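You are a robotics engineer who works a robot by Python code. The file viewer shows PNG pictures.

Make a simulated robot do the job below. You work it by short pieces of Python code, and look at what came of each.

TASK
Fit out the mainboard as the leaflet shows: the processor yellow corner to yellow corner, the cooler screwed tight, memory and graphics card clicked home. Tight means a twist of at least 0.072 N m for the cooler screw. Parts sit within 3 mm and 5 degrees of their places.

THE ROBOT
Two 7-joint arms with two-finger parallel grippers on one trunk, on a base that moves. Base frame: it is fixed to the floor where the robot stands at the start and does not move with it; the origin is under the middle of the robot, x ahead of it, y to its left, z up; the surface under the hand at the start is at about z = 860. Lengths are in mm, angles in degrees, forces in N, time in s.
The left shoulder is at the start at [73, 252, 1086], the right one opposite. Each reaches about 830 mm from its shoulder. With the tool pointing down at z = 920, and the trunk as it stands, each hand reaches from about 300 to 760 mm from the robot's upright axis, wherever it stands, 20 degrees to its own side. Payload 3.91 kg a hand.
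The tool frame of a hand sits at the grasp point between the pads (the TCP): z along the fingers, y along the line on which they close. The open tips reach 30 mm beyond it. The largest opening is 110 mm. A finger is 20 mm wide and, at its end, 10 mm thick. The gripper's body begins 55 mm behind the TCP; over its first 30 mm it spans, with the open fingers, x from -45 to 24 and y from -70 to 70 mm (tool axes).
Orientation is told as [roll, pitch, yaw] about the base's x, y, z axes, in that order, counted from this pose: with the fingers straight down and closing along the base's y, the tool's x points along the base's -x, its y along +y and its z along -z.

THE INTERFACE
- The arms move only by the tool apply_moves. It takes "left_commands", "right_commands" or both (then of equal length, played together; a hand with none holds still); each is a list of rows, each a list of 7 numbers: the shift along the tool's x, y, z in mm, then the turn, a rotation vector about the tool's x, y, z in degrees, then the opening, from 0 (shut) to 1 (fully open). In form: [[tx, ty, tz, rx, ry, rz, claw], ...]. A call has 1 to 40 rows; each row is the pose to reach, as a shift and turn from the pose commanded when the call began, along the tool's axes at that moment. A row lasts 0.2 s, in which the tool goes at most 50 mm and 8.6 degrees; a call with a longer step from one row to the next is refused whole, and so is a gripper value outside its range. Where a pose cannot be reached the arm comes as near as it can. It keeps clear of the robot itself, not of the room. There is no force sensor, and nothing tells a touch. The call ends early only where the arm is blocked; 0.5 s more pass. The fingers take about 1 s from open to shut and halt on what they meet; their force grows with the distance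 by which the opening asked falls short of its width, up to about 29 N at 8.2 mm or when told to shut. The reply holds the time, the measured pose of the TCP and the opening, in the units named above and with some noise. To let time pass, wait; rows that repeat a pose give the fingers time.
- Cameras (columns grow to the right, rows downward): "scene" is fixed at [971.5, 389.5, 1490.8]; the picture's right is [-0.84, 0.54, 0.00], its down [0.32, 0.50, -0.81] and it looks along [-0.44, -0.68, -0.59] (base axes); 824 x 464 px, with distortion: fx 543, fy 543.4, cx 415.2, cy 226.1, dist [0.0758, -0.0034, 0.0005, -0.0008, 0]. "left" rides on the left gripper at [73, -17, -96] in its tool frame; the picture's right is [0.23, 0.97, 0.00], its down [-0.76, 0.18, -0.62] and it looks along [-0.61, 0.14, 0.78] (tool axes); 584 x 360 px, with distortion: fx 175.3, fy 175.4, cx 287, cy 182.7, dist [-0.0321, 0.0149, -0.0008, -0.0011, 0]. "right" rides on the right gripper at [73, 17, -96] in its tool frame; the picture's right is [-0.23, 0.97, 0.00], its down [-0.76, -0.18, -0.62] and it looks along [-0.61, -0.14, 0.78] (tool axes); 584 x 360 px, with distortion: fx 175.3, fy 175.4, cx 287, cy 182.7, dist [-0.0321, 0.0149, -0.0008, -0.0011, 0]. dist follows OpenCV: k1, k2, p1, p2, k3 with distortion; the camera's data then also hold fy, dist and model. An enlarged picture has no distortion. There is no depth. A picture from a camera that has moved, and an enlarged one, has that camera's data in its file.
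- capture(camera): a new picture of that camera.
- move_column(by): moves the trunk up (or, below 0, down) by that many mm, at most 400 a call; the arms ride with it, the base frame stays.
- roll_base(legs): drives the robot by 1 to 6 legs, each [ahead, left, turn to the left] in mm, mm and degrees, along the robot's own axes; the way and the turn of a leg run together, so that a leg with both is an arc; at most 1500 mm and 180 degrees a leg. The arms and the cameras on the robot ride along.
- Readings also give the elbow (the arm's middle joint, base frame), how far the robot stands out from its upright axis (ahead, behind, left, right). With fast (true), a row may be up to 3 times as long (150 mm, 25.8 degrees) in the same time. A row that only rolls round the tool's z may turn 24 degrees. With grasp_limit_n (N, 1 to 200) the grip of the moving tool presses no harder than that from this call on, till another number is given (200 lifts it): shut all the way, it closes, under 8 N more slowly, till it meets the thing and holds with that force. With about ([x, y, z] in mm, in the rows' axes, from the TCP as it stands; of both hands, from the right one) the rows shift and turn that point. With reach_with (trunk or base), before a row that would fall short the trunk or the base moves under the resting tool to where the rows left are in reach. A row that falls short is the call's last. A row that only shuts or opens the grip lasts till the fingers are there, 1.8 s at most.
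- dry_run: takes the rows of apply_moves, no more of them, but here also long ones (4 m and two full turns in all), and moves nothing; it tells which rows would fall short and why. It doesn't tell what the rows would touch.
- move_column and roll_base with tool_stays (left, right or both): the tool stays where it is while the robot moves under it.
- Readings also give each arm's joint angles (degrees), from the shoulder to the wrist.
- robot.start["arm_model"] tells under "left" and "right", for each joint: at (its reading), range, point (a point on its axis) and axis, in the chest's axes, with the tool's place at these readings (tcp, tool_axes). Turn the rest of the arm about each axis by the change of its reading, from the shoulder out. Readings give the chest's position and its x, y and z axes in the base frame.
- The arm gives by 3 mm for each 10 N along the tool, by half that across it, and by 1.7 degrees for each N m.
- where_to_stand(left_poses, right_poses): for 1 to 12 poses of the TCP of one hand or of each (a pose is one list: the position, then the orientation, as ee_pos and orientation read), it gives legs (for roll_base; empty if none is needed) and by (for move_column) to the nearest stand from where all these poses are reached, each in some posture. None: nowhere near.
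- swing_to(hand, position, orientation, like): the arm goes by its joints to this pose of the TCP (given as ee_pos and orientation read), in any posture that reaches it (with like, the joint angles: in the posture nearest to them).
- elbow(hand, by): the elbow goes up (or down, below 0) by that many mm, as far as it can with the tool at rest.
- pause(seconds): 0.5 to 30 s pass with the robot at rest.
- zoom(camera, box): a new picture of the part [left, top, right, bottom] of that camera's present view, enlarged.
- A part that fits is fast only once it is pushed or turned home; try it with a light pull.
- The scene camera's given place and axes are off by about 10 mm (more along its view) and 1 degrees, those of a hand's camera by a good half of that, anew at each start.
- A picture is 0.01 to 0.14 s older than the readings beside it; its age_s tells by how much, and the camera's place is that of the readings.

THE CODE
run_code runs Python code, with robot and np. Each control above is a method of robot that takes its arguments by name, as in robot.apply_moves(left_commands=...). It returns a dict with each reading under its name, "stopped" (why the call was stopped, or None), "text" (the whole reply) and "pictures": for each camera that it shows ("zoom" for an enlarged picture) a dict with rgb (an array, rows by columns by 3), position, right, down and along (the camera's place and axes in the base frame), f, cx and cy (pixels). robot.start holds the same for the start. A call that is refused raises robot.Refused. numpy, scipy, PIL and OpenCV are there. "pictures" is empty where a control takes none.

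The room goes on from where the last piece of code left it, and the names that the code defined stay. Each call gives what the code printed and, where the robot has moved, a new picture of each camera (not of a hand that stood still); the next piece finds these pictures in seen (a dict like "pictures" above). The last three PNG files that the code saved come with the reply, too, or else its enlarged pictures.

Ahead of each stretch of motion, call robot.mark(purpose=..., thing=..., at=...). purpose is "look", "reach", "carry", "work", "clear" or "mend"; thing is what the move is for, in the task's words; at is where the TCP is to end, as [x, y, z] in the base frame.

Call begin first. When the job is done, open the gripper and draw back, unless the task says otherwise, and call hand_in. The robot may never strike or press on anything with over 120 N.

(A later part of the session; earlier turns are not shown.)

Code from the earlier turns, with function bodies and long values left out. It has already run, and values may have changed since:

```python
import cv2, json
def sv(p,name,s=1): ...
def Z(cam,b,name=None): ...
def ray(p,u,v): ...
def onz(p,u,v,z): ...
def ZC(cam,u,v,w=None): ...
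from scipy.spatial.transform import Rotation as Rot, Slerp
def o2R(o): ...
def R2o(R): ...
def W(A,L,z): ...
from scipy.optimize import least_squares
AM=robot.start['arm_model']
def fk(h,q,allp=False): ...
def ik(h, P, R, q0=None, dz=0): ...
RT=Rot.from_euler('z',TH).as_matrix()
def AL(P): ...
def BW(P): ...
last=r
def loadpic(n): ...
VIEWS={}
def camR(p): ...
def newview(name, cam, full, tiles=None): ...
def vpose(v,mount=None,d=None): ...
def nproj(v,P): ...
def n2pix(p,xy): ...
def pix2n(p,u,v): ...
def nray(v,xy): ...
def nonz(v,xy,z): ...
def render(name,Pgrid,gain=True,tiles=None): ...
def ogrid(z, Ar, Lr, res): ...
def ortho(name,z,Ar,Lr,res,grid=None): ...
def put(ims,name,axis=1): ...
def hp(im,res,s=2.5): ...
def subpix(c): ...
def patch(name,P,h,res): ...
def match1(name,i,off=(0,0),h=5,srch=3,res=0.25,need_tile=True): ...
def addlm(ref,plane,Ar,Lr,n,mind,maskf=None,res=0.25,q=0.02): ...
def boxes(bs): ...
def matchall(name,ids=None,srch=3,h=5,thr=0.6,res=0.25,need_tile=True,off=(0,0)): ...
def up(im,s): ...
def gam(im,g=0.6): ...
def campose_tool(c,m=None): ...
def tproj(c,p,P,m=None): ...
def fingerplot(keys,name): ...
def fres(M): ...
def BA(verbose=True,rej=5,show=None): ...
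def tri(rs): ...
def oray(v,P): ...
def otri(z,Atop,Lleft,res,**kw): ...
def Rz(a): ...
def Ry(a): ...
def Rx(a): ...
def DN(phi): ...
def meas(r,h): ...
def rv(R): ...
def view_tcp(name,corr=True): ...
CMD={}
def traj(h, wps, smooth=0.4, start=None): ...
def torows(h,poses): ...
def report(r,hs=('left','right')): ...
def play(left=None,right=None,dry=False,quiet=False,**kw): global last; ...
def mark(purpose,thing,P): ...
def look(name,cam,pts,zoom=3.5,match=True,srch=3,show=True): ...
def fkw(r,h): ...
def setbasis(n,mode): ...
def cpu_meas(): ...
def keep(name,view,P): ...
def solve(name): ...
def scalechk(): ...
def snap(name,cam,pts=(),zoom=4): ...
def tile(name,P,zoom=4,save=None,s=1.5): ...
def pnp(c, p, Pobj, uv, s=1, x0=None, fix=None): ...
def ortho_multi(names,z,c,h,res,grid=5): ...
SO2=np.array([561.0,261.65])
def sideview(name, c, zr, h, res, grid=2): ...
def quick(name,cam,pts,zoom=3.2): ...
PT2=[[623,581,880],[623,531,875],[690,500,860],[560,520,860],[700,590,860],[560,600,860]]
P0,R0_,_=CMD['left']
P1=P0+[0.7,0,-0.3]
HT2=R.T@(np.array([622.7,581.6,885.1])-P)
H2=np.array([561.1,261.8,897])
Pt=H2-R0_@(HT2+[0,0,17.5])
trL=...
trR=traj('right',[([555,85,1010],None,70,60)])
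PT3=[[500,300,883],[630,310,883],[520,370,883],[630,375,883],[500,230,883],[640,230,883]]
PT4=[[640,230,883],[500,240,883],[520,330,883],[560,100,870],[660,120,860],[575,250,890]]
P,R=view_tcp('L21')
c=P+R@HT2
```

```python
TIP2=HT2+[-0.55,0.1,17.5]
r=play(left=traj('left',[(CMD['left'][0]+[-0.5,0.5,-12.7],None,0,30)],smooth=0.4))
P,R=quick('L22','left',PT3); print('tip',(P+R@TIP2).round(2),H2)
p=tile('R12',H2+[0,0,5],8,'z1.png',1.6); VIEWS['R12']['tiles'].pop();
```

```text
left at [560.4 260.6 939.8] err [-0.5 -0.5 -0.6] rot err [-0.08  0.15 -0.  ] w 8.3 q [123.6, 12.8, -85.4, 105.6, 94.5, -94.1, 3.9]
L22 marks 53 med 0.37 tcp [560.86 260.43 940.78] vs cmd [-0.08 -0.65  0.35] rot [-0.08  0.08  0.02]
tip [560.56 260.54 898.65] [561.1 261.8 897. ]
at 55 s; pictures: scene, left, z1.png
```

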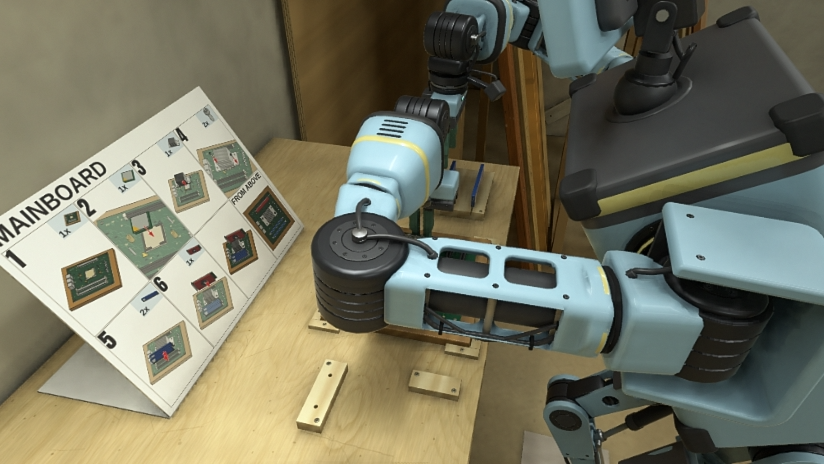

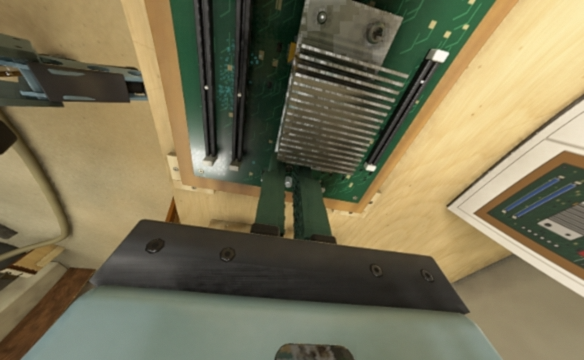

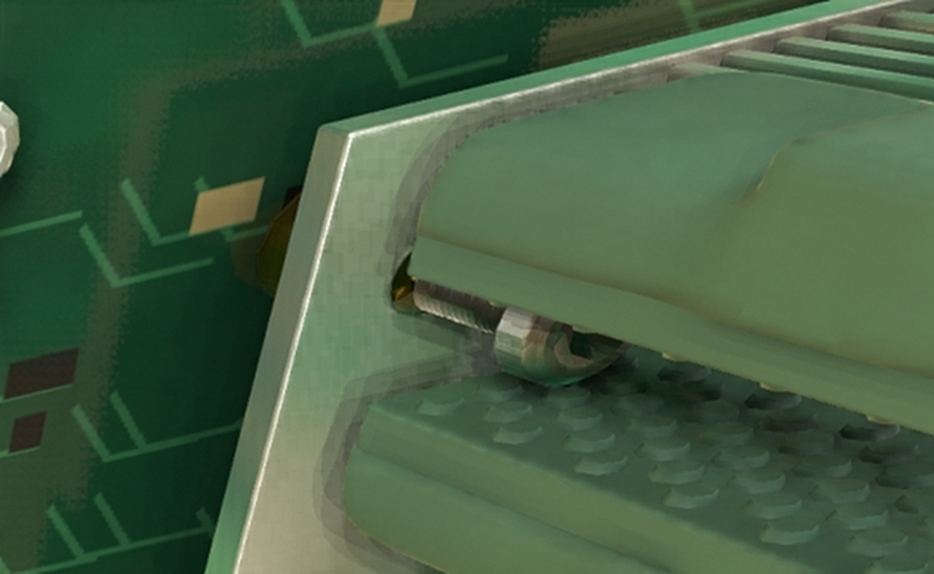

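```python
P0=CMD['left'][0]
r=play(left=traj('left',[(P0+[0.4,1.0,-0.3],None,0,4),(P0+[0.4,1.0,-5],None,0,10)],smooth=0.2))
P,R=quick('L23','left',PT3); print('tip',(P+R@TIP2).round(2),H2)
p=tile('R12',H2+[0,0,5],8,'z1.png',1.6); VIEWS['R12']['tiles'].pop();
```

```text
left at [561.4 262.1 934.4] err [ 0. -0. -1.] rot err [-0.08  0.05  0.1 ] w 8.3 q [123.0, 13.2, -85.8, 105.9, 93.8, -93.7, 3.6]
L23 marks 53 med 0.48 tcp [561.94 262.47 934.98] vs cmd [ 0.6   0.38 -0.45] rot [-0.15  0.04  0.  ]
tip [561.67 262.53 892.85] [561.1 261.8 897. ]
at 56 s; pictures: scene, left, z1.png
```

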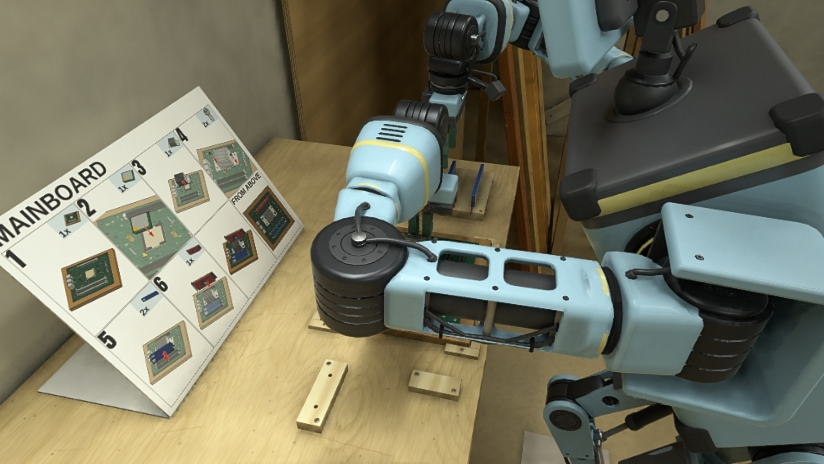

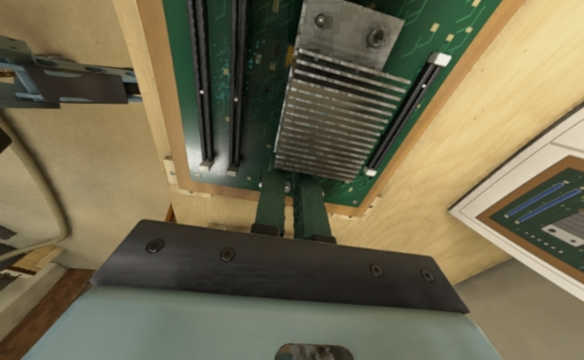

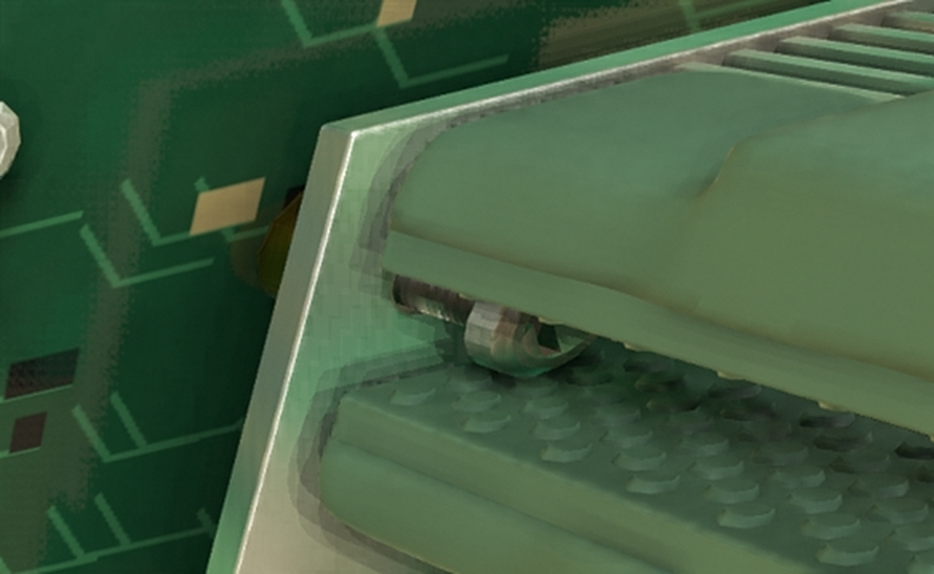

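```python
P0=CMD['left'][0]
r=play(left=traj('left',[(P0+[-0.45,-0.6,-0.3],None,0,4),(P0+[-0.45,-0.6,-5.2],None,0,8)],smooth=0.2))
P,R=quick('L24','left',PT3); print('tip',(P+R@TIP2).round(2),H2)
p=tile('R12',H2+[0,0,5],8,'z1.png',1.6); VIEWS['R12']['tiles'].pop();
put([ortho('L19',872,(470,720),(630,720),0.25,10).transpose(1,0,2)[::-1].copy(),ortho('L1',872,(470,720),(630,720),0.25,10).transpose(1,0,2)[::-1].copy()],'z0.png',0)
```

```text
left at [560.9 261.9 934.1] err [0.  0.4 3.9] rot err [-0.18 -0.05  0.1 ] w 8.3 q [122.9, 13.2, -85.8, 105.9, 93.6, -93.7, 3.7]
L24 marks 54 med 0.36 tcp [561.54 262.34 934.76] vs cmd [0.65 0.86 4.53] rot [-0.16 -0.11  0.02]
tip [561.38 262.39 892.63] [561.1 261.8 897. ]
at 58 s; pictures: scene, z1.png, z0.png
```

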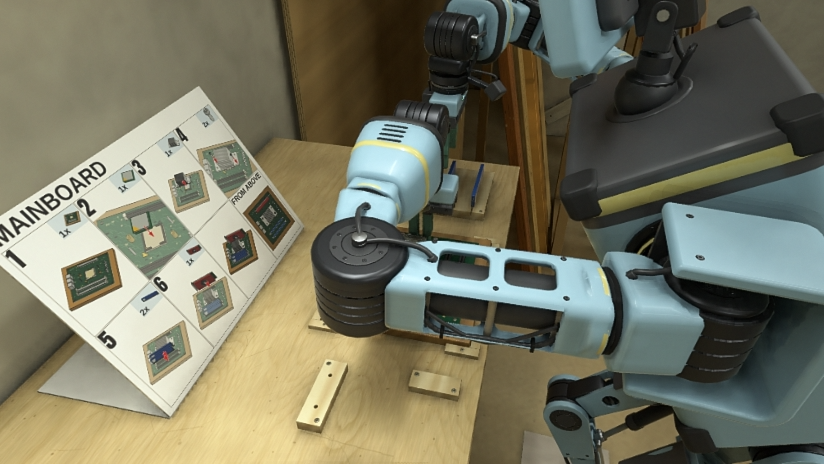

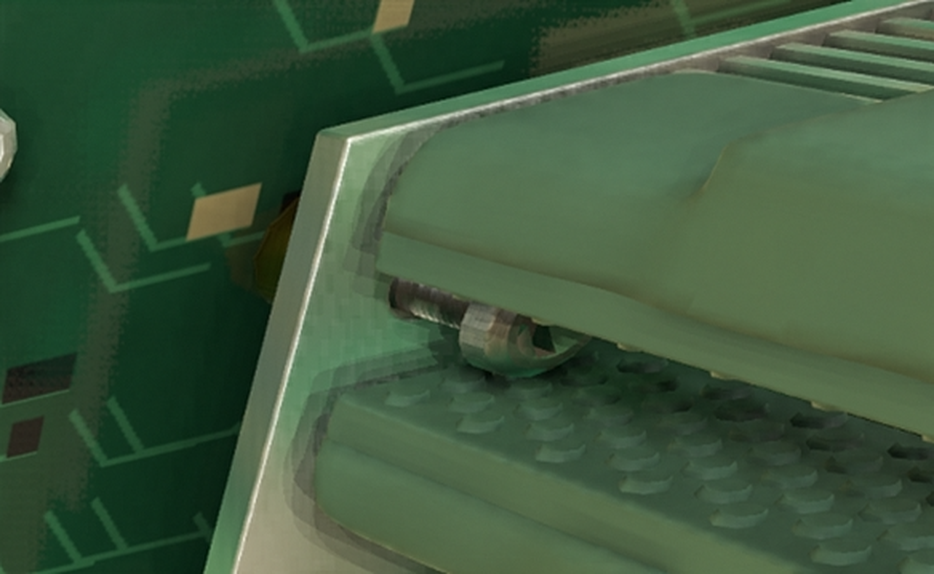

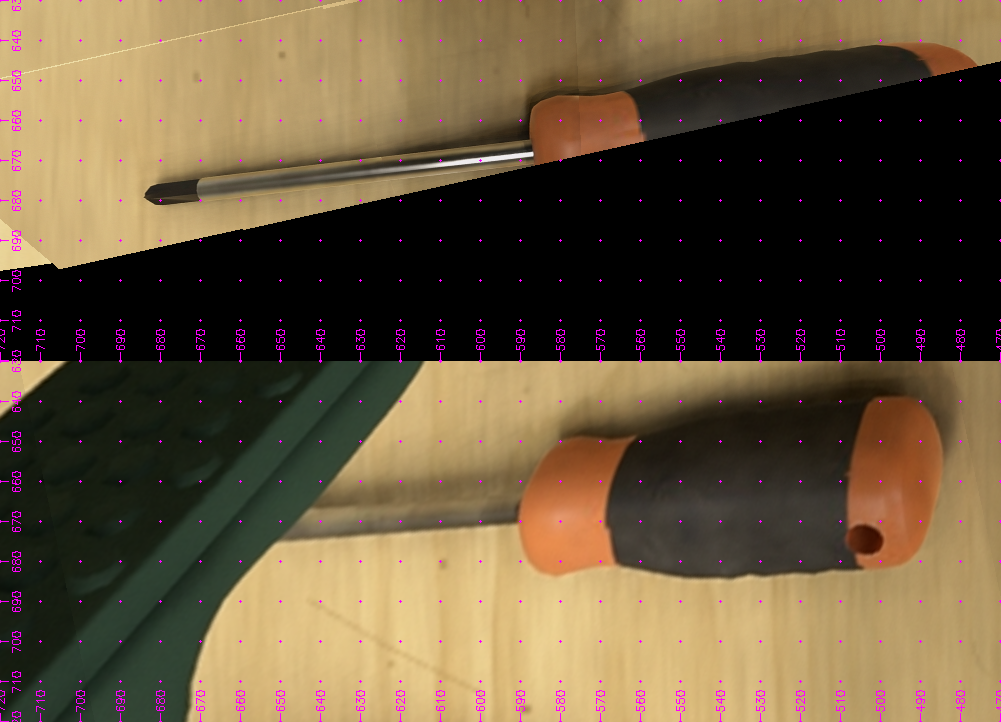

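```python
P0,R0_,_=CMD['left']
mark('mend','cooler screw',P0)
r=play(left=[(P0+[0,0,3],R0_,0),(P0+[0,-0.1,5],R0_,0),(P0+[-0.1,-0.2,5],R0_,0),(P0+[-0.1,-0.2,3.5],R0_,0),(P0+[-0.1,-0.2,2],R0_,0)])
P,R=quick('L25','left',PT3); print('tip',(P+R@TIP2).round(2),H2)
p=tile('R12',H2+[0,0,5],8,'z1.png',1.6); VIEWS['R12']['tiles'].pop();
```

```text
left at [561.  262.  934.2] err [0.2 0.7 2. ] rot err [-0.08  0.05  0.1 ] w 8.3 q [122.9, 13.1, -85.7, 105.9, 93.7, -93.8, 3.7]
L25 marks 55 med 0.37 tcp [561.63 262.38 934.79] vs cmd [0.84 1.1  2.56] rot [-0.13  0.   -0.  ]
tip [561.39 262.46 892.66] [561.1 261.8 897. ]
at 59 s; pictures: scene, z1.png
```

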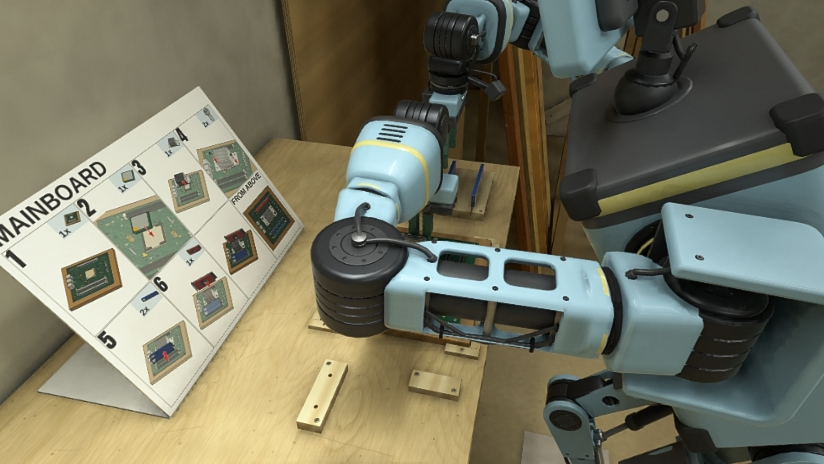

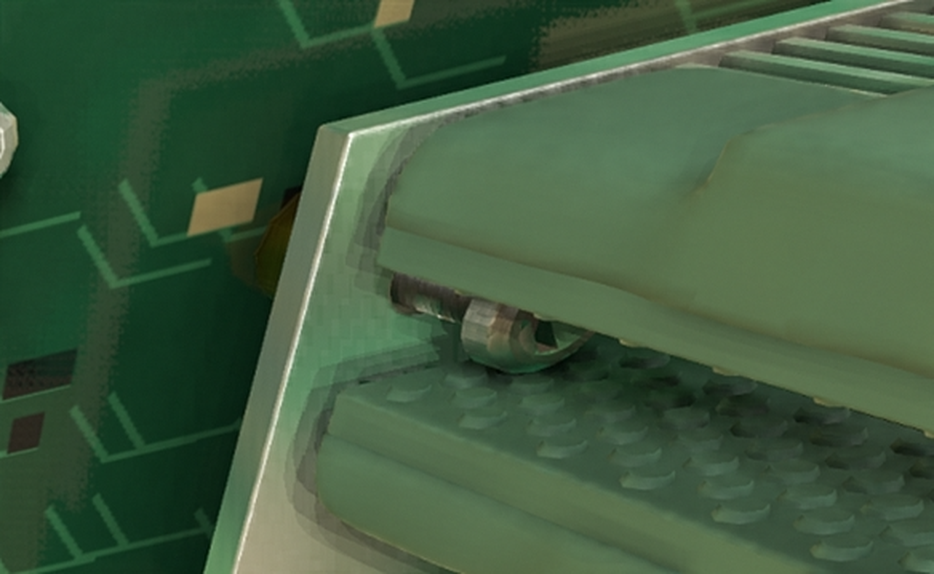

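```python
P0,R0_,_=CMD['left']
r=play(left=[(P0+[0,0,3.8],R0_,0),(P0+[-0.15,-0.3,3.8],R0_,0)])
P,R=quick('L26','left',PT3); print('tip',(P+R@TIP2).round(2),SO2)
p=tile('R12',H2+[0,0,5],8,'z1.png',1.6); VIEWS['R12']['tiles'].pop();
```

```text
left at [561.5 261.2 937. ] err [0.9 0.2 1. ] rot err [-0.08  0.15 -0.  ] w 8.3 q [123.1, 12.9, -85.5, 105.6, 93.9, -94.0, 3.7]
L26 marks 54 med 0.31 tcp [561.93 261.09 936.78] vs cmd [1.29 0.11 0.75] rot [-0.1   0.08  0.  ]
tip [561.63 261.18 894.65] [561.   261.65]
at 59 s; pictures: scene, z1.png
```

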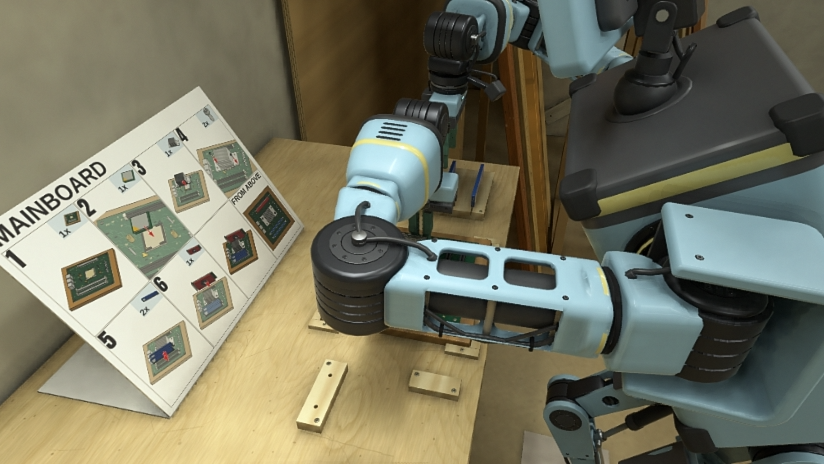

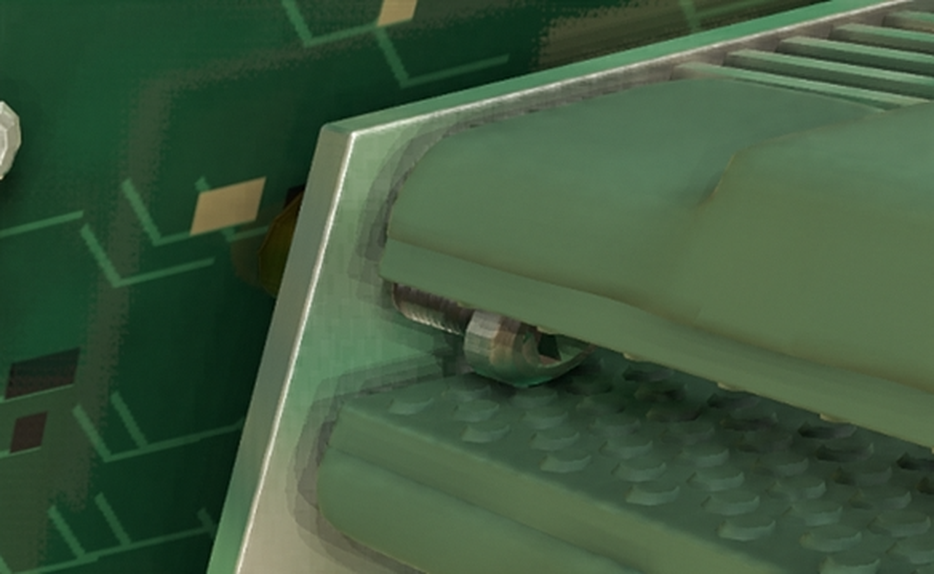

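```python
P0,R0_,_=CMD['left']; c=P0+[-0.25,0.3,0]
mark('carry','cooler screw',c+[0,0,-6])
seq=[(0,0,-1),(0,0,-2.0),(-0.5,0,-2.4),(0,-0.5,-2.6),(0.5,0,-2.8),(0,0.5,-3.0),(0,0,-3.4),(0,0,-4.2)]
r=play(left=[(c+np.array(s),R0_,0) for s in seq])
P,R=quick('L27','left',PT3); print('tip',(P+R@TIP2).round(2),SO2)
p=tile('R12',H2+[0,0,5],8,'z1.png',1.6); VIEWS['R12']['tiles'].pop();
```

```text
left at [561.9 259.7 933.2] err [ 1.5 -1.5  1.4] rot err [-0.08  0.15 -0.  ] w 8.3 q [122.6, 12.8, -85.8, 105.6, 93.5, -93.8, 3.7]
L27 marks 54 med 0.4 tcp [561.59 260.49 932.71] vs cmd [ 1.2  -0.79  0.88] rot [-0.08  0.13  0.01]
tip [561.25 260.6  890.59] [561.   261.65]
at 61 s; pictures: scene, left, z1.png
```

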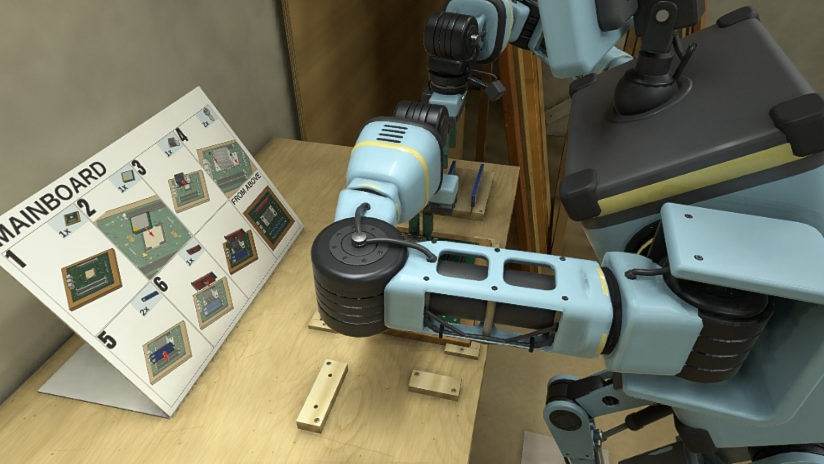

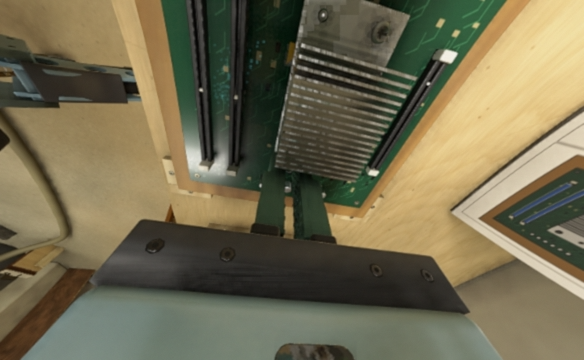

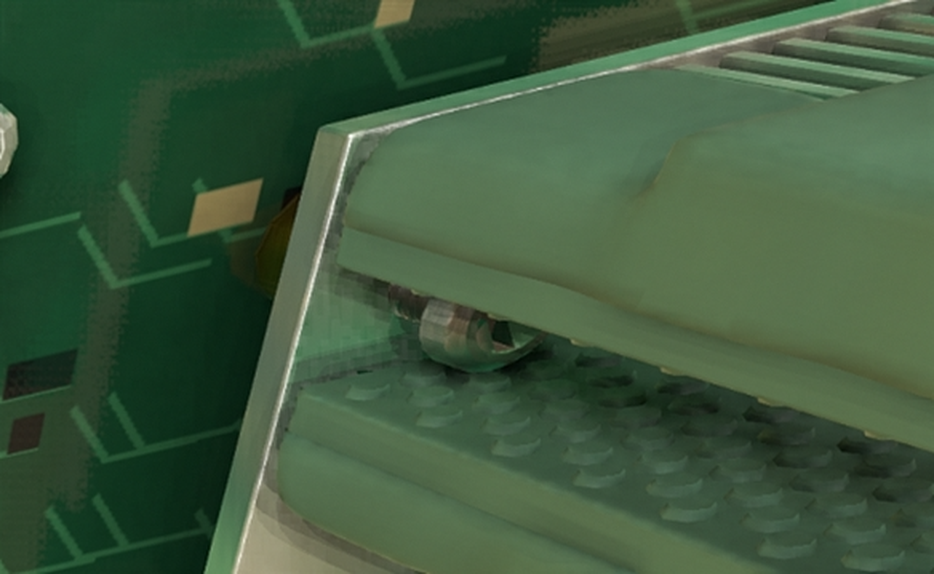

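```python
P0,R0_,_=CMD['left']
r=play(left=traj('left',[(P0+[0,0.2,-2.8],None,0,6)],smooth=0.2))
P,R=quick('L28','left',PT3); print('tip',(P+R@TIP2).round(2),SO2)
p=tile('R12',H2+[0,0,5],8,'z1.png',1.6); VIEWS['R12']['tiles'].pop();
for Pp in ([500,660,878],[560,665,878]): pass
put([ortho(n,876,(460,700),(625,715),0.25,10).transpose(1,0,2)[::-1].copy() for n in ('L1','L2','L3','L19')],'z0.png',0)
```

```text
left at [560.4 261.8 927.5] err [-0.   0.3 -1.5] rot err [-0.08  0.05 -0.  ] w 8.5 q [122.2, 13.0, -86.1, 106.0, 92.9, -93.5, 3.9]
L28 marks 52 med 0.4 tcp [560.96 261.19 928.47] vs cmd [ 0.57 -0.29 -0.56] rot [-0.09  0.05 -0.  ]
tip [560.68 261.29 886.35] [561.   261.65]
at 62 s; pictures: scene, left, z1.png, z0.png
```

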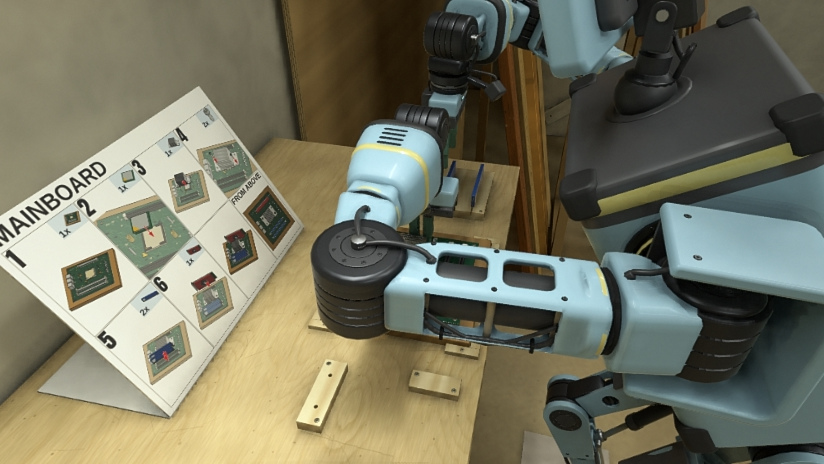

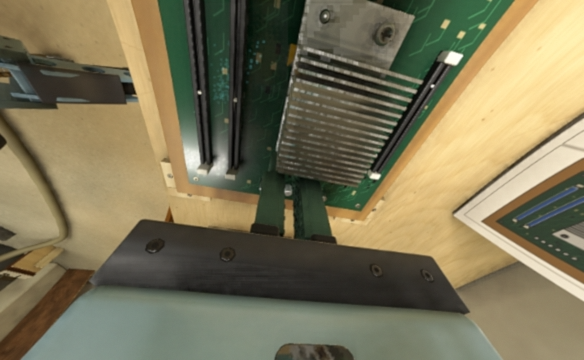

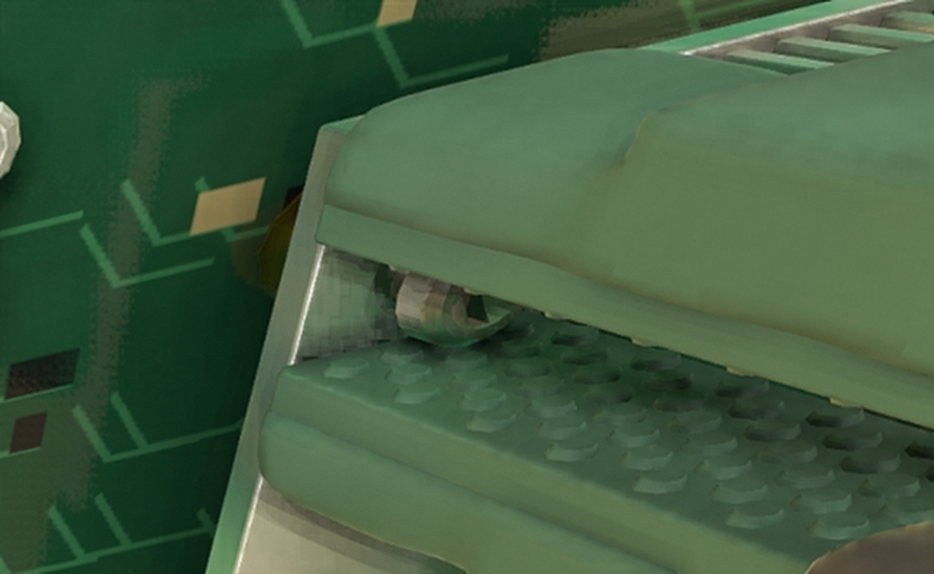

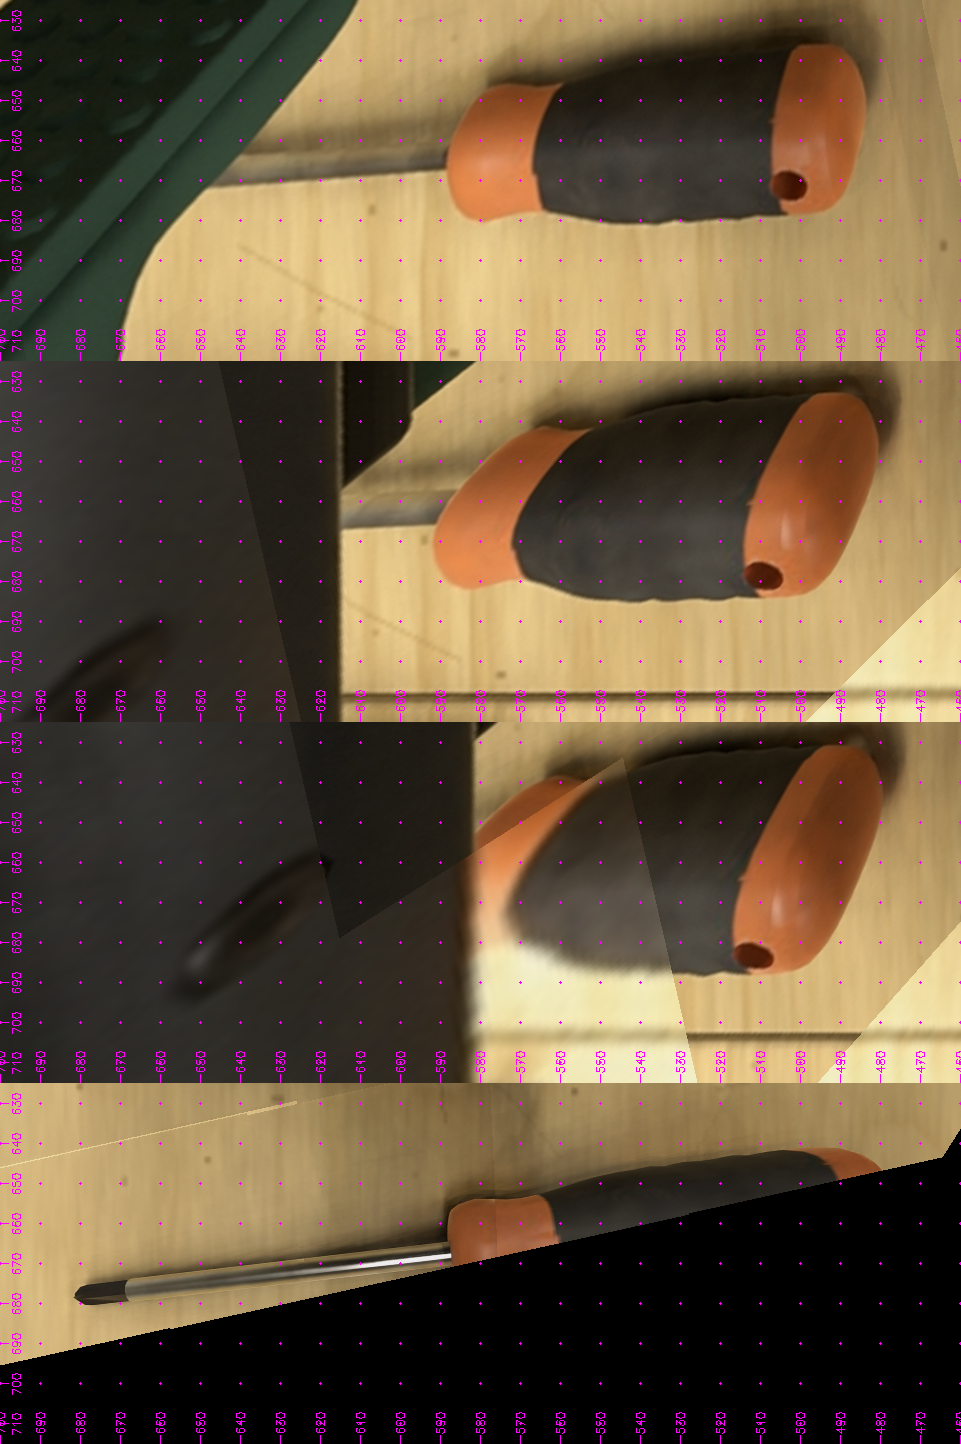

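```python
def chest(r=None):
    r=r or last; return AL(r['chest position']),RT.T@np.array(r['chest axes']).T
def ikw(h,P,R,q0=None):
    c,CA=chest(); m=AM[h]; rg=np.array(m['range'])
    if q0 is None: q0=np.array(last[h+'_joint angles'])
    Pc=CA.T@(np.array(P)-c); Rc=CA.T@R; mid=rg.mean(1); hw=(rg[:,1]-rg[:,0])/2
    def f(q):
        p,r=fk(h,q); return np.r_[(p-Pc),Rot.from_matrix(r@Rc.T).as_rotvec()*300,0.3*((q-mid)/hw)**4,0.004*(q-q0)]
    s=least_squares(f,np.clip(q0,rg[:,0]+.1,rg[:,1]-.1),bounds=(rg[:,0],rg[:,1]),max_nfev=40)
    return s.x,np.linalg.norm(s.fun[:6]),np.min(np.minimum(s.x-rg[:,0],rg[:,1]-s.x))
def ikpath(h,poses,q0=None):
    q=q0; worst=(0,999)
    for P,R in poses:
        q,e,m=ikw(h,P,R,q); worst=(max(worst[0],e),min(worst[1],m))
    return q,worst
def interp(P0,R0,P1,R1,n=5):
    sl=Slerp([0,1],Rot.from_matrix([R0,R1])); return [(np.array(P0)*(1-t)+np.array(P1)*t,sl(t).as_matrix()) for t in np.linspace(0,1,n)[1:]]
Cc=np.array([560,340,1060.]); Ppick=np.array([548,664,950.])
qp={}
for opt,ph in ((1,6.3),(2,-173.7)):
    qp[opt],w=ikpath('left',interp(CMD['left'][0],CMD['left'][1],Ppick,DN(ph))); print(opt,qp[opt].round(),np.round(w))
for tau in (35,50):
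  for al in (30,60,90,120):
    t,a=np.radians(tau),np.radians(al); hd=np.array([np.cos(a),np.sin(a),0]); d=hd*np.sin(t)+[0,0,-np.cos(t)]; zl=-hd*np.cos(t)+[0,0,-np.sin(t)]
    s=''
    for opt in (1,2):
        xl=-d if opt==1 else d; RL=np.c_[xl,np.cross(zl,xl),zl]
        q,w=ikpath('left',interp(Ppick,DN(6.3 if opt==1 else -173.7),Cc-16*zl,RL),qp[opt]); s+=' L%d %s %s'%(opt,q.round().astype(int).tolist(),np.round(w).tolist())
    yr=-zl; RR=np.c_[np.cross(yr,d),yr,d]
    q,w=ikpath('right',interp(CMD['right'][0],CMD['right'][1],Cc-45*d,RR)); print(tau,al,s,' R',q.round().astype(int).tolist(),np.round(w).tolist())
```

```text
1 [130.  81. -90. 123.  96. -97.  50.] [ 0. 16.]
2 [ 129.   81.  -89.  123.   96.  -97. -130.] [ 0. 16.]
35 30  L1 [122, 30, -76, 88, 147, -99, 101] [0.0, 13.0] L2 [121, 30, -75, 88, 146, -100, -78] [0.0, 12.0]  R [144, 13, -78, 119, -96, 86, -11] [0.0, 20.0]
35 60  L1 [119, 44, -72, 106, 139, -75, 123] [0.0, 17.0] L2 [114, 43, -66, 106, 136, -77, -53] [0.0, 17.0]  R [136, 21, -74, 118, -90, 75, -49] [0.0, 23.0]
35 90  L1 [134, 56, -88, 125, 127, -46, 152] [0.0, 19.0] L2 [121, 55, -73, 125, 119, -52, -23] [0.0, 19.0]  R [131, 23, -72, 108, -72, 72, -91] [0.0, 25.0]
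35 120  L1 [170, 53, -129, 132, 123, -19, 172] [55.0, 0.0] L2 [122, 55, -70, 141, 79, -54, 34] [0.0, 3.0]  R [129, 17, -72, 92, -57, 83, -130] [0.0, 24.0]
50 30  L1 [131, 30, -82, 92, 140, -97, 102] [0.0, 15.0] L2 [129, 30, -79, 92, 138, -98, -77] [0.0, 14.0]  R [141, 15, -79, 131, -115, 87, -1] [0.0, 11.0]
50 60  L1 [129, 41, -78, 106, 132, -79, 130] [0.0, 17.0] L2 [127, 40, -75, 106, 131, -80, -49] [0.0, 17.0]  R [128, 28, -71, 130, -106, 67, -42] [0.0, 14.0]
50 90  L1 [147, 49, -96, 121, 125, -55, 159] [0.0, 13.0] L2 [128, 48, -74, 121, 115, -67, -14] [0.0, 19.0]  R [122, 31, -69, 116, -76, 59, -94] [0.0, 24.0]
50 120  L1 [170, 46, -124, 124, 130, -36, 172] [62.0, 0.0] L2 [130, 48, -72, 133, 92, -68, 31] [0.0, 11.0]  R [119, 21, -66, 94, -54, 78, -134] [0.0, 25.0]
at 62 s; pictures: none, as the robot has not moved
```

```python
P0,R0_,_=CMD['left']; P1=P0+[0,0,0.6]
mark('clear','cooler screw',P1+[0,0,70])
tr=[(P1,R0_,15)]
tr+=traj('left',[(P1+[0,-1,20],None,16,80),(P1+[0,-1,68],None,20,150)],smooth=0.4,start=tr[-1])
r=play(left=tr,quiet=True)
quick('R13','right',PT4,4); p=tile('R13',H2+[0,0,5],9,'z0.png',1.6)
mark('reach','screwdriver',[548,663.5,894])
tr=traj('left',[([556,400,1005],DN(-118),35,220),([548,650,990],DN(-172),56,220),([548,663.5,945],DN(-173.7),56,120)],smooth=0.6)
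play(left=tr,dry=True)
r=play(left=tr,grasp_limit_n=200)
PT5=[[620,600,865],[560,600,860],[480,600,860],[540,664,880],[600,668,875],[480,520,865],[490,660,880]]
P,R=quick('L29','left',PT5)
put([ortho(n,875,(460,700),(625,715),0.25,10).transpose(1,0,2)[::-1].copy() for n in ('L29',)],'z1.png',0)
```

```text
R13 marks 71 med 0.3 tcp [ 555.     85.83 1010.36] vs cmd [0.   0.83 0.36] rot [ 0.11 -0.11  0.17]
16 rows: every row is in reach
left at [548.6 664.3 946.1] err [0.6 0.8 1.1] rot err [-0.11  0.09  0.3 ] w 55.2 q [116.3, 80.9, -75.9, 123.3, 95.0, -98.6, -130.2]
L29 marks 12 med 0.44 tcp [548.5  664.36 945.43] vs cmd [0.5  0.86 0.43] rot [-0.08  0.12  0.1 ]
at 68 s; pictures: scene, left, z0.png, z1.png
```

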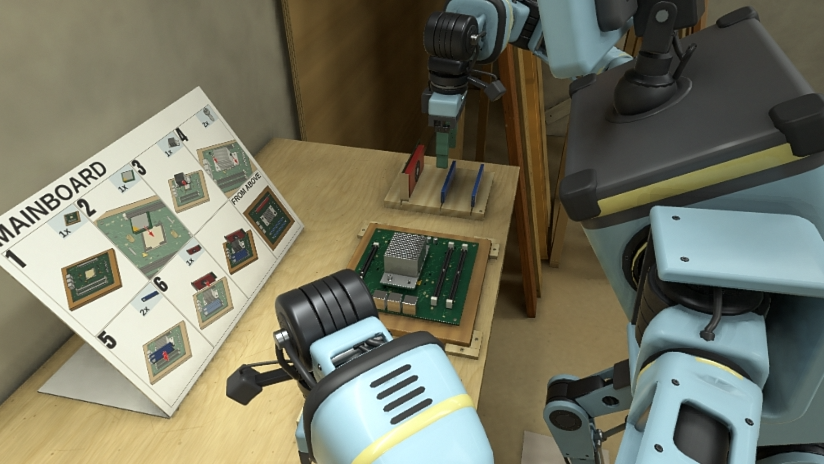

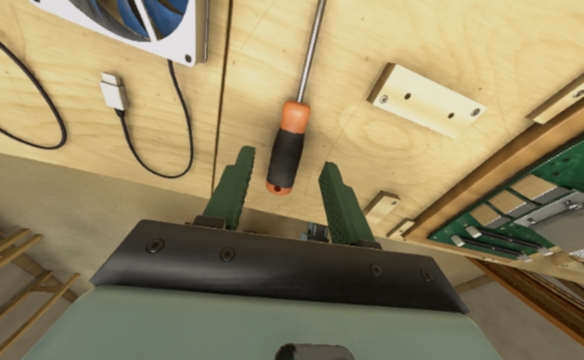

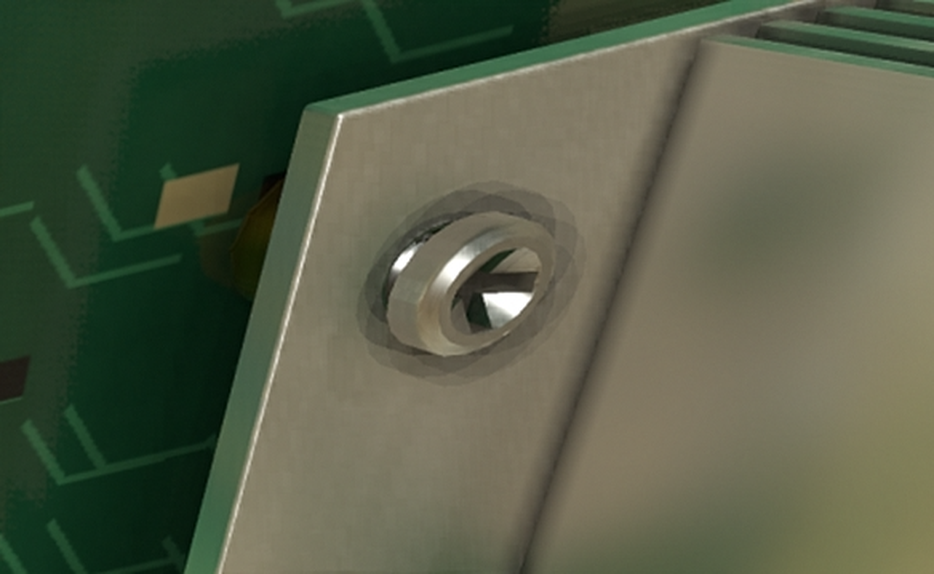

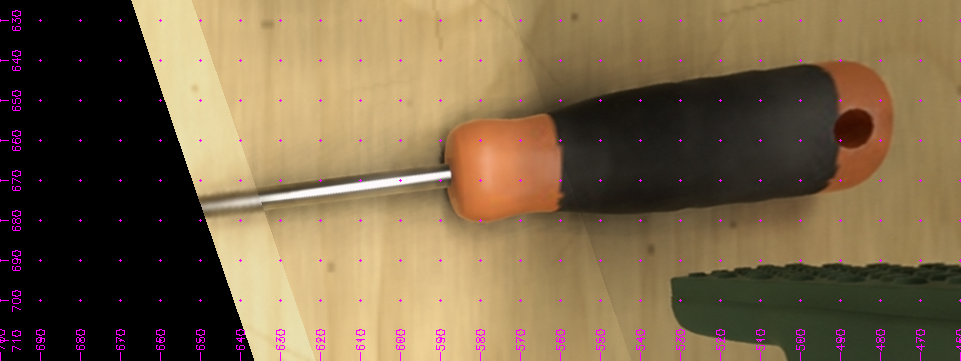

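```python
snap('S7','scene',[[591,352,903]],12)
r=play(left=traj('left',[([547.5,662.7,905],DN(-172.9),50,100),([547.5,662.7,893],None,50,40)],smooth=0.4)+[(np.array([547.5,662.7,893]),DN(-172.9),0)])
P,R=quick('L30','left',PT5+[[640,676,872]])
put([ortho(n,873,(460,700),(625,715),0.25,10).transpose(1,0,2)[::-1].copy() for n in ('L30',)],'z1.png',0)
p=tile('L30',[560,664,875],2.2,'z0.png',1.6)
```

```text
left at [547.5 662.8 893.7] err [-0.   0.1  0.7] rot err [-0.02  0.2   0.  ] w 31.4 q [109.9, 81.3, -78.9, 124.2, 89.0, -91.3, -129.5]
L30 marks 6 med 0.43 tcp [548.12 662.07 892.86] vs cmd [ 0.62 -0.63 -0.14] rot [-0.01  0.07 -0.06]
at 70 s; pictures: scene, left, z1.png, z0.png
```

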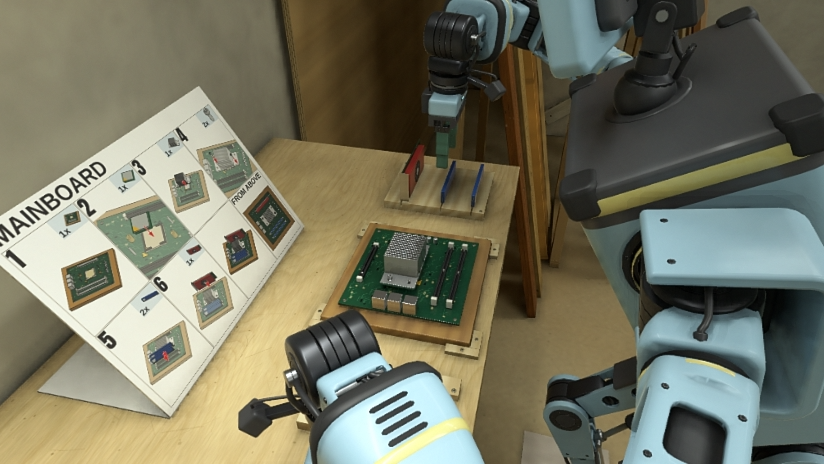

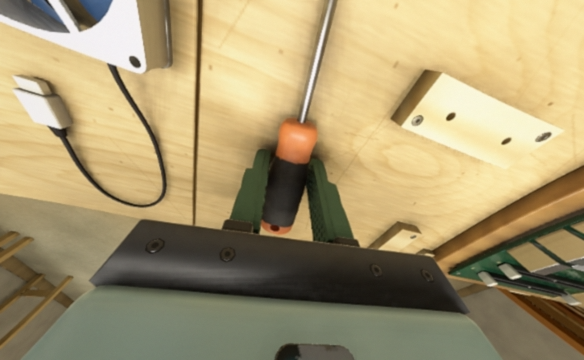

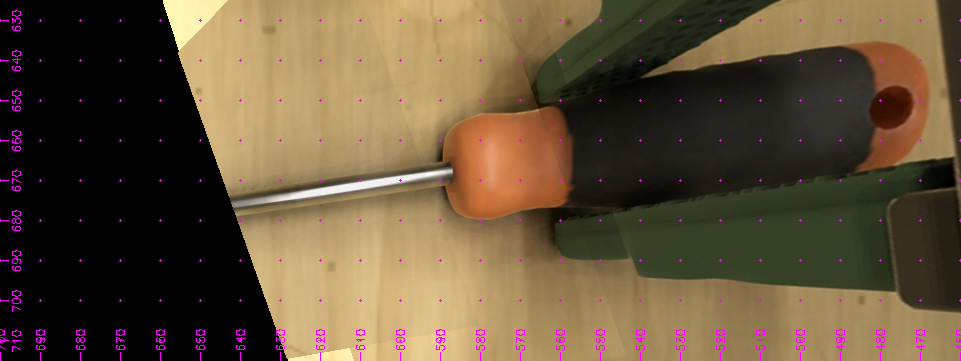

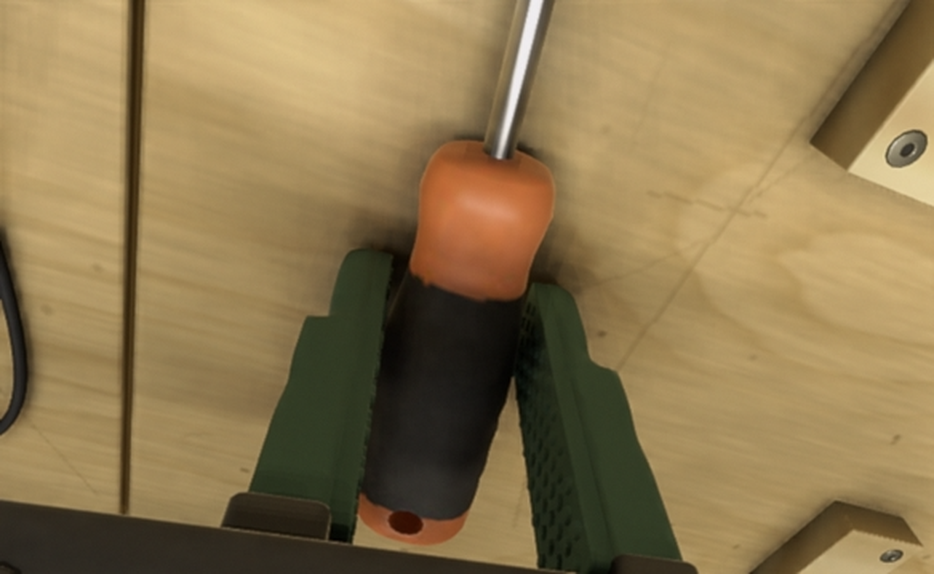

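```python
P30,R30=view_tcp('L30')
dW=np.array([np.cos(np.radians(9))*np.cos(np.radians(2.3)),np.sin(np.radians(9))*np.cos(np.radians(2.3)),-np.sin(np.radians(2.3))])
dL=R30.T@dW; cL=R30.T@(np.array([548,662.0,873])-P30); print(dL,cL)
PICK=[CMD['left'][0].copy(),CMD['left'][1].copy()]
t,a=np.radians(35),np.radians(75); hd=np.array([np.cos(a),np.sin(a),0]); d=hd*np.sin(t)+[0,0,-np.cos(t)]; zl=-hd*np.cos(t)+[0,0,-np.sin(t)]
RLh=np.c_[d,np.cross(zl,d),zl]; Cc=np.array([560,340,1045.]); PLh=Cc-RLh@cL
dh=RLh@dL; yr=-zl-dh*(-zl@dh); yr/=np.linalg.norm(yr); RRh=np.c_[np.cross(yr,dh),yr,dh]
sl=Slerp([0,1],Rot.from_matrix([CMD['left'][1],RLh]))
trL=traj('left',[(CMD['left'][0]+[0,0,60],None,0,120),([552,590,1050],sl(0.3).as_matrix(),0,200,38),(PLh,RLh,0,200,38)],smooth=0.6)
trR=traj('right',[(None,None,None,200,38,0.6),([548,170,1120],Slerp([0,1],Rot.from_matrix([CMD['right'][1],RRh]))(0.55).as_matrix(),55,150,36),(Cc-115*dh,RRh,52,120,36)],smooth=0.6)
play(left=trL,right=trR,dry=True)
print(min((P+R@(cL+137*dL))[2] for P,R,g in trL[4:]),len(trL),len(trR))
```

```text
[ 0.99865959 -0.03413971  0.03890372] [-0.10510649  0.05056806 19.85662343]
17 rows: every row is in reach
929.8695425892354 17 16
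at 70 s; pictures: scene
```

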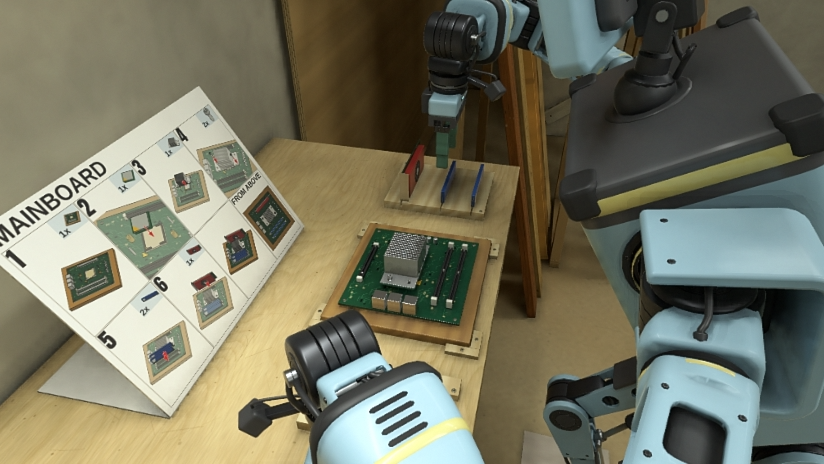

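```python
mark('carry','screwdriver',PLh)
r=play(left=trL,right=trR)
snap('L31','left',[Cc,Cc-50*dh,Cc+50*dh],2.5); snap('R14','right',[Cc-50*dh,Cc+60*dh,Cc+130*dh],3.5)
def axisplot(name,p,c,d,ss,rs,s=1.6,g=1):
    im=up(gam(p['rgb'],g),s).copy(); v=VIEWS[name]; o=vpose(v)[0]
    n=np.cross(d,c-o); n/=np.linalg.norm(n)
    for sg in (-1,0,1):
        Pp=np.array([c+a*d+sg*b*n for a,b in zip(ss,rs)]); uv=(n2pix(p,nproj(v,Pp)[0])+.5)*s-.5
        cv2.polylines(im,[np.round(uv*16).astype(np.int32)],False,(255,0,255),1,cv2.LINE_AA,4)
    return im
PL_,RL_=meas(last,'left'); c=PL_+RL_@cL; d=RL_@dL
SS=[-65,-53,-10,12,28,39,39.5,130,137]; RS=[8,16,15.5,12.5,12.7,9,3,3,0.5]
p=tile('R14',c-20*d,2.5); put(axisplot('R14',p,c,d,SS,RS,2),'z0.png')
p=tile('L31',c+10*d,1.6); put(axisplot('L31',p,c,d,SS,RS,2),'z1.png')
```

```text
left at [ 563.2  355.9 1055.3] err [-1.   0.1 -1. ] rot err [0.21 0.   0.22] w 31.4 q [121.9, 51.5, -76.9, 116.0, 133.2, -59.9, -45.0]
right at [ 547.3  279.  1141.4] err [-0.4  0.1 -0.2] rot err [ 0.11 -0.03  0.17] w 52.3 q [142.2, 28.6, -74.5, 111.7, -67.6, 73.2, -76.8]
at 74 s; pictures: scene, right, left, z0.png, z1.png
```

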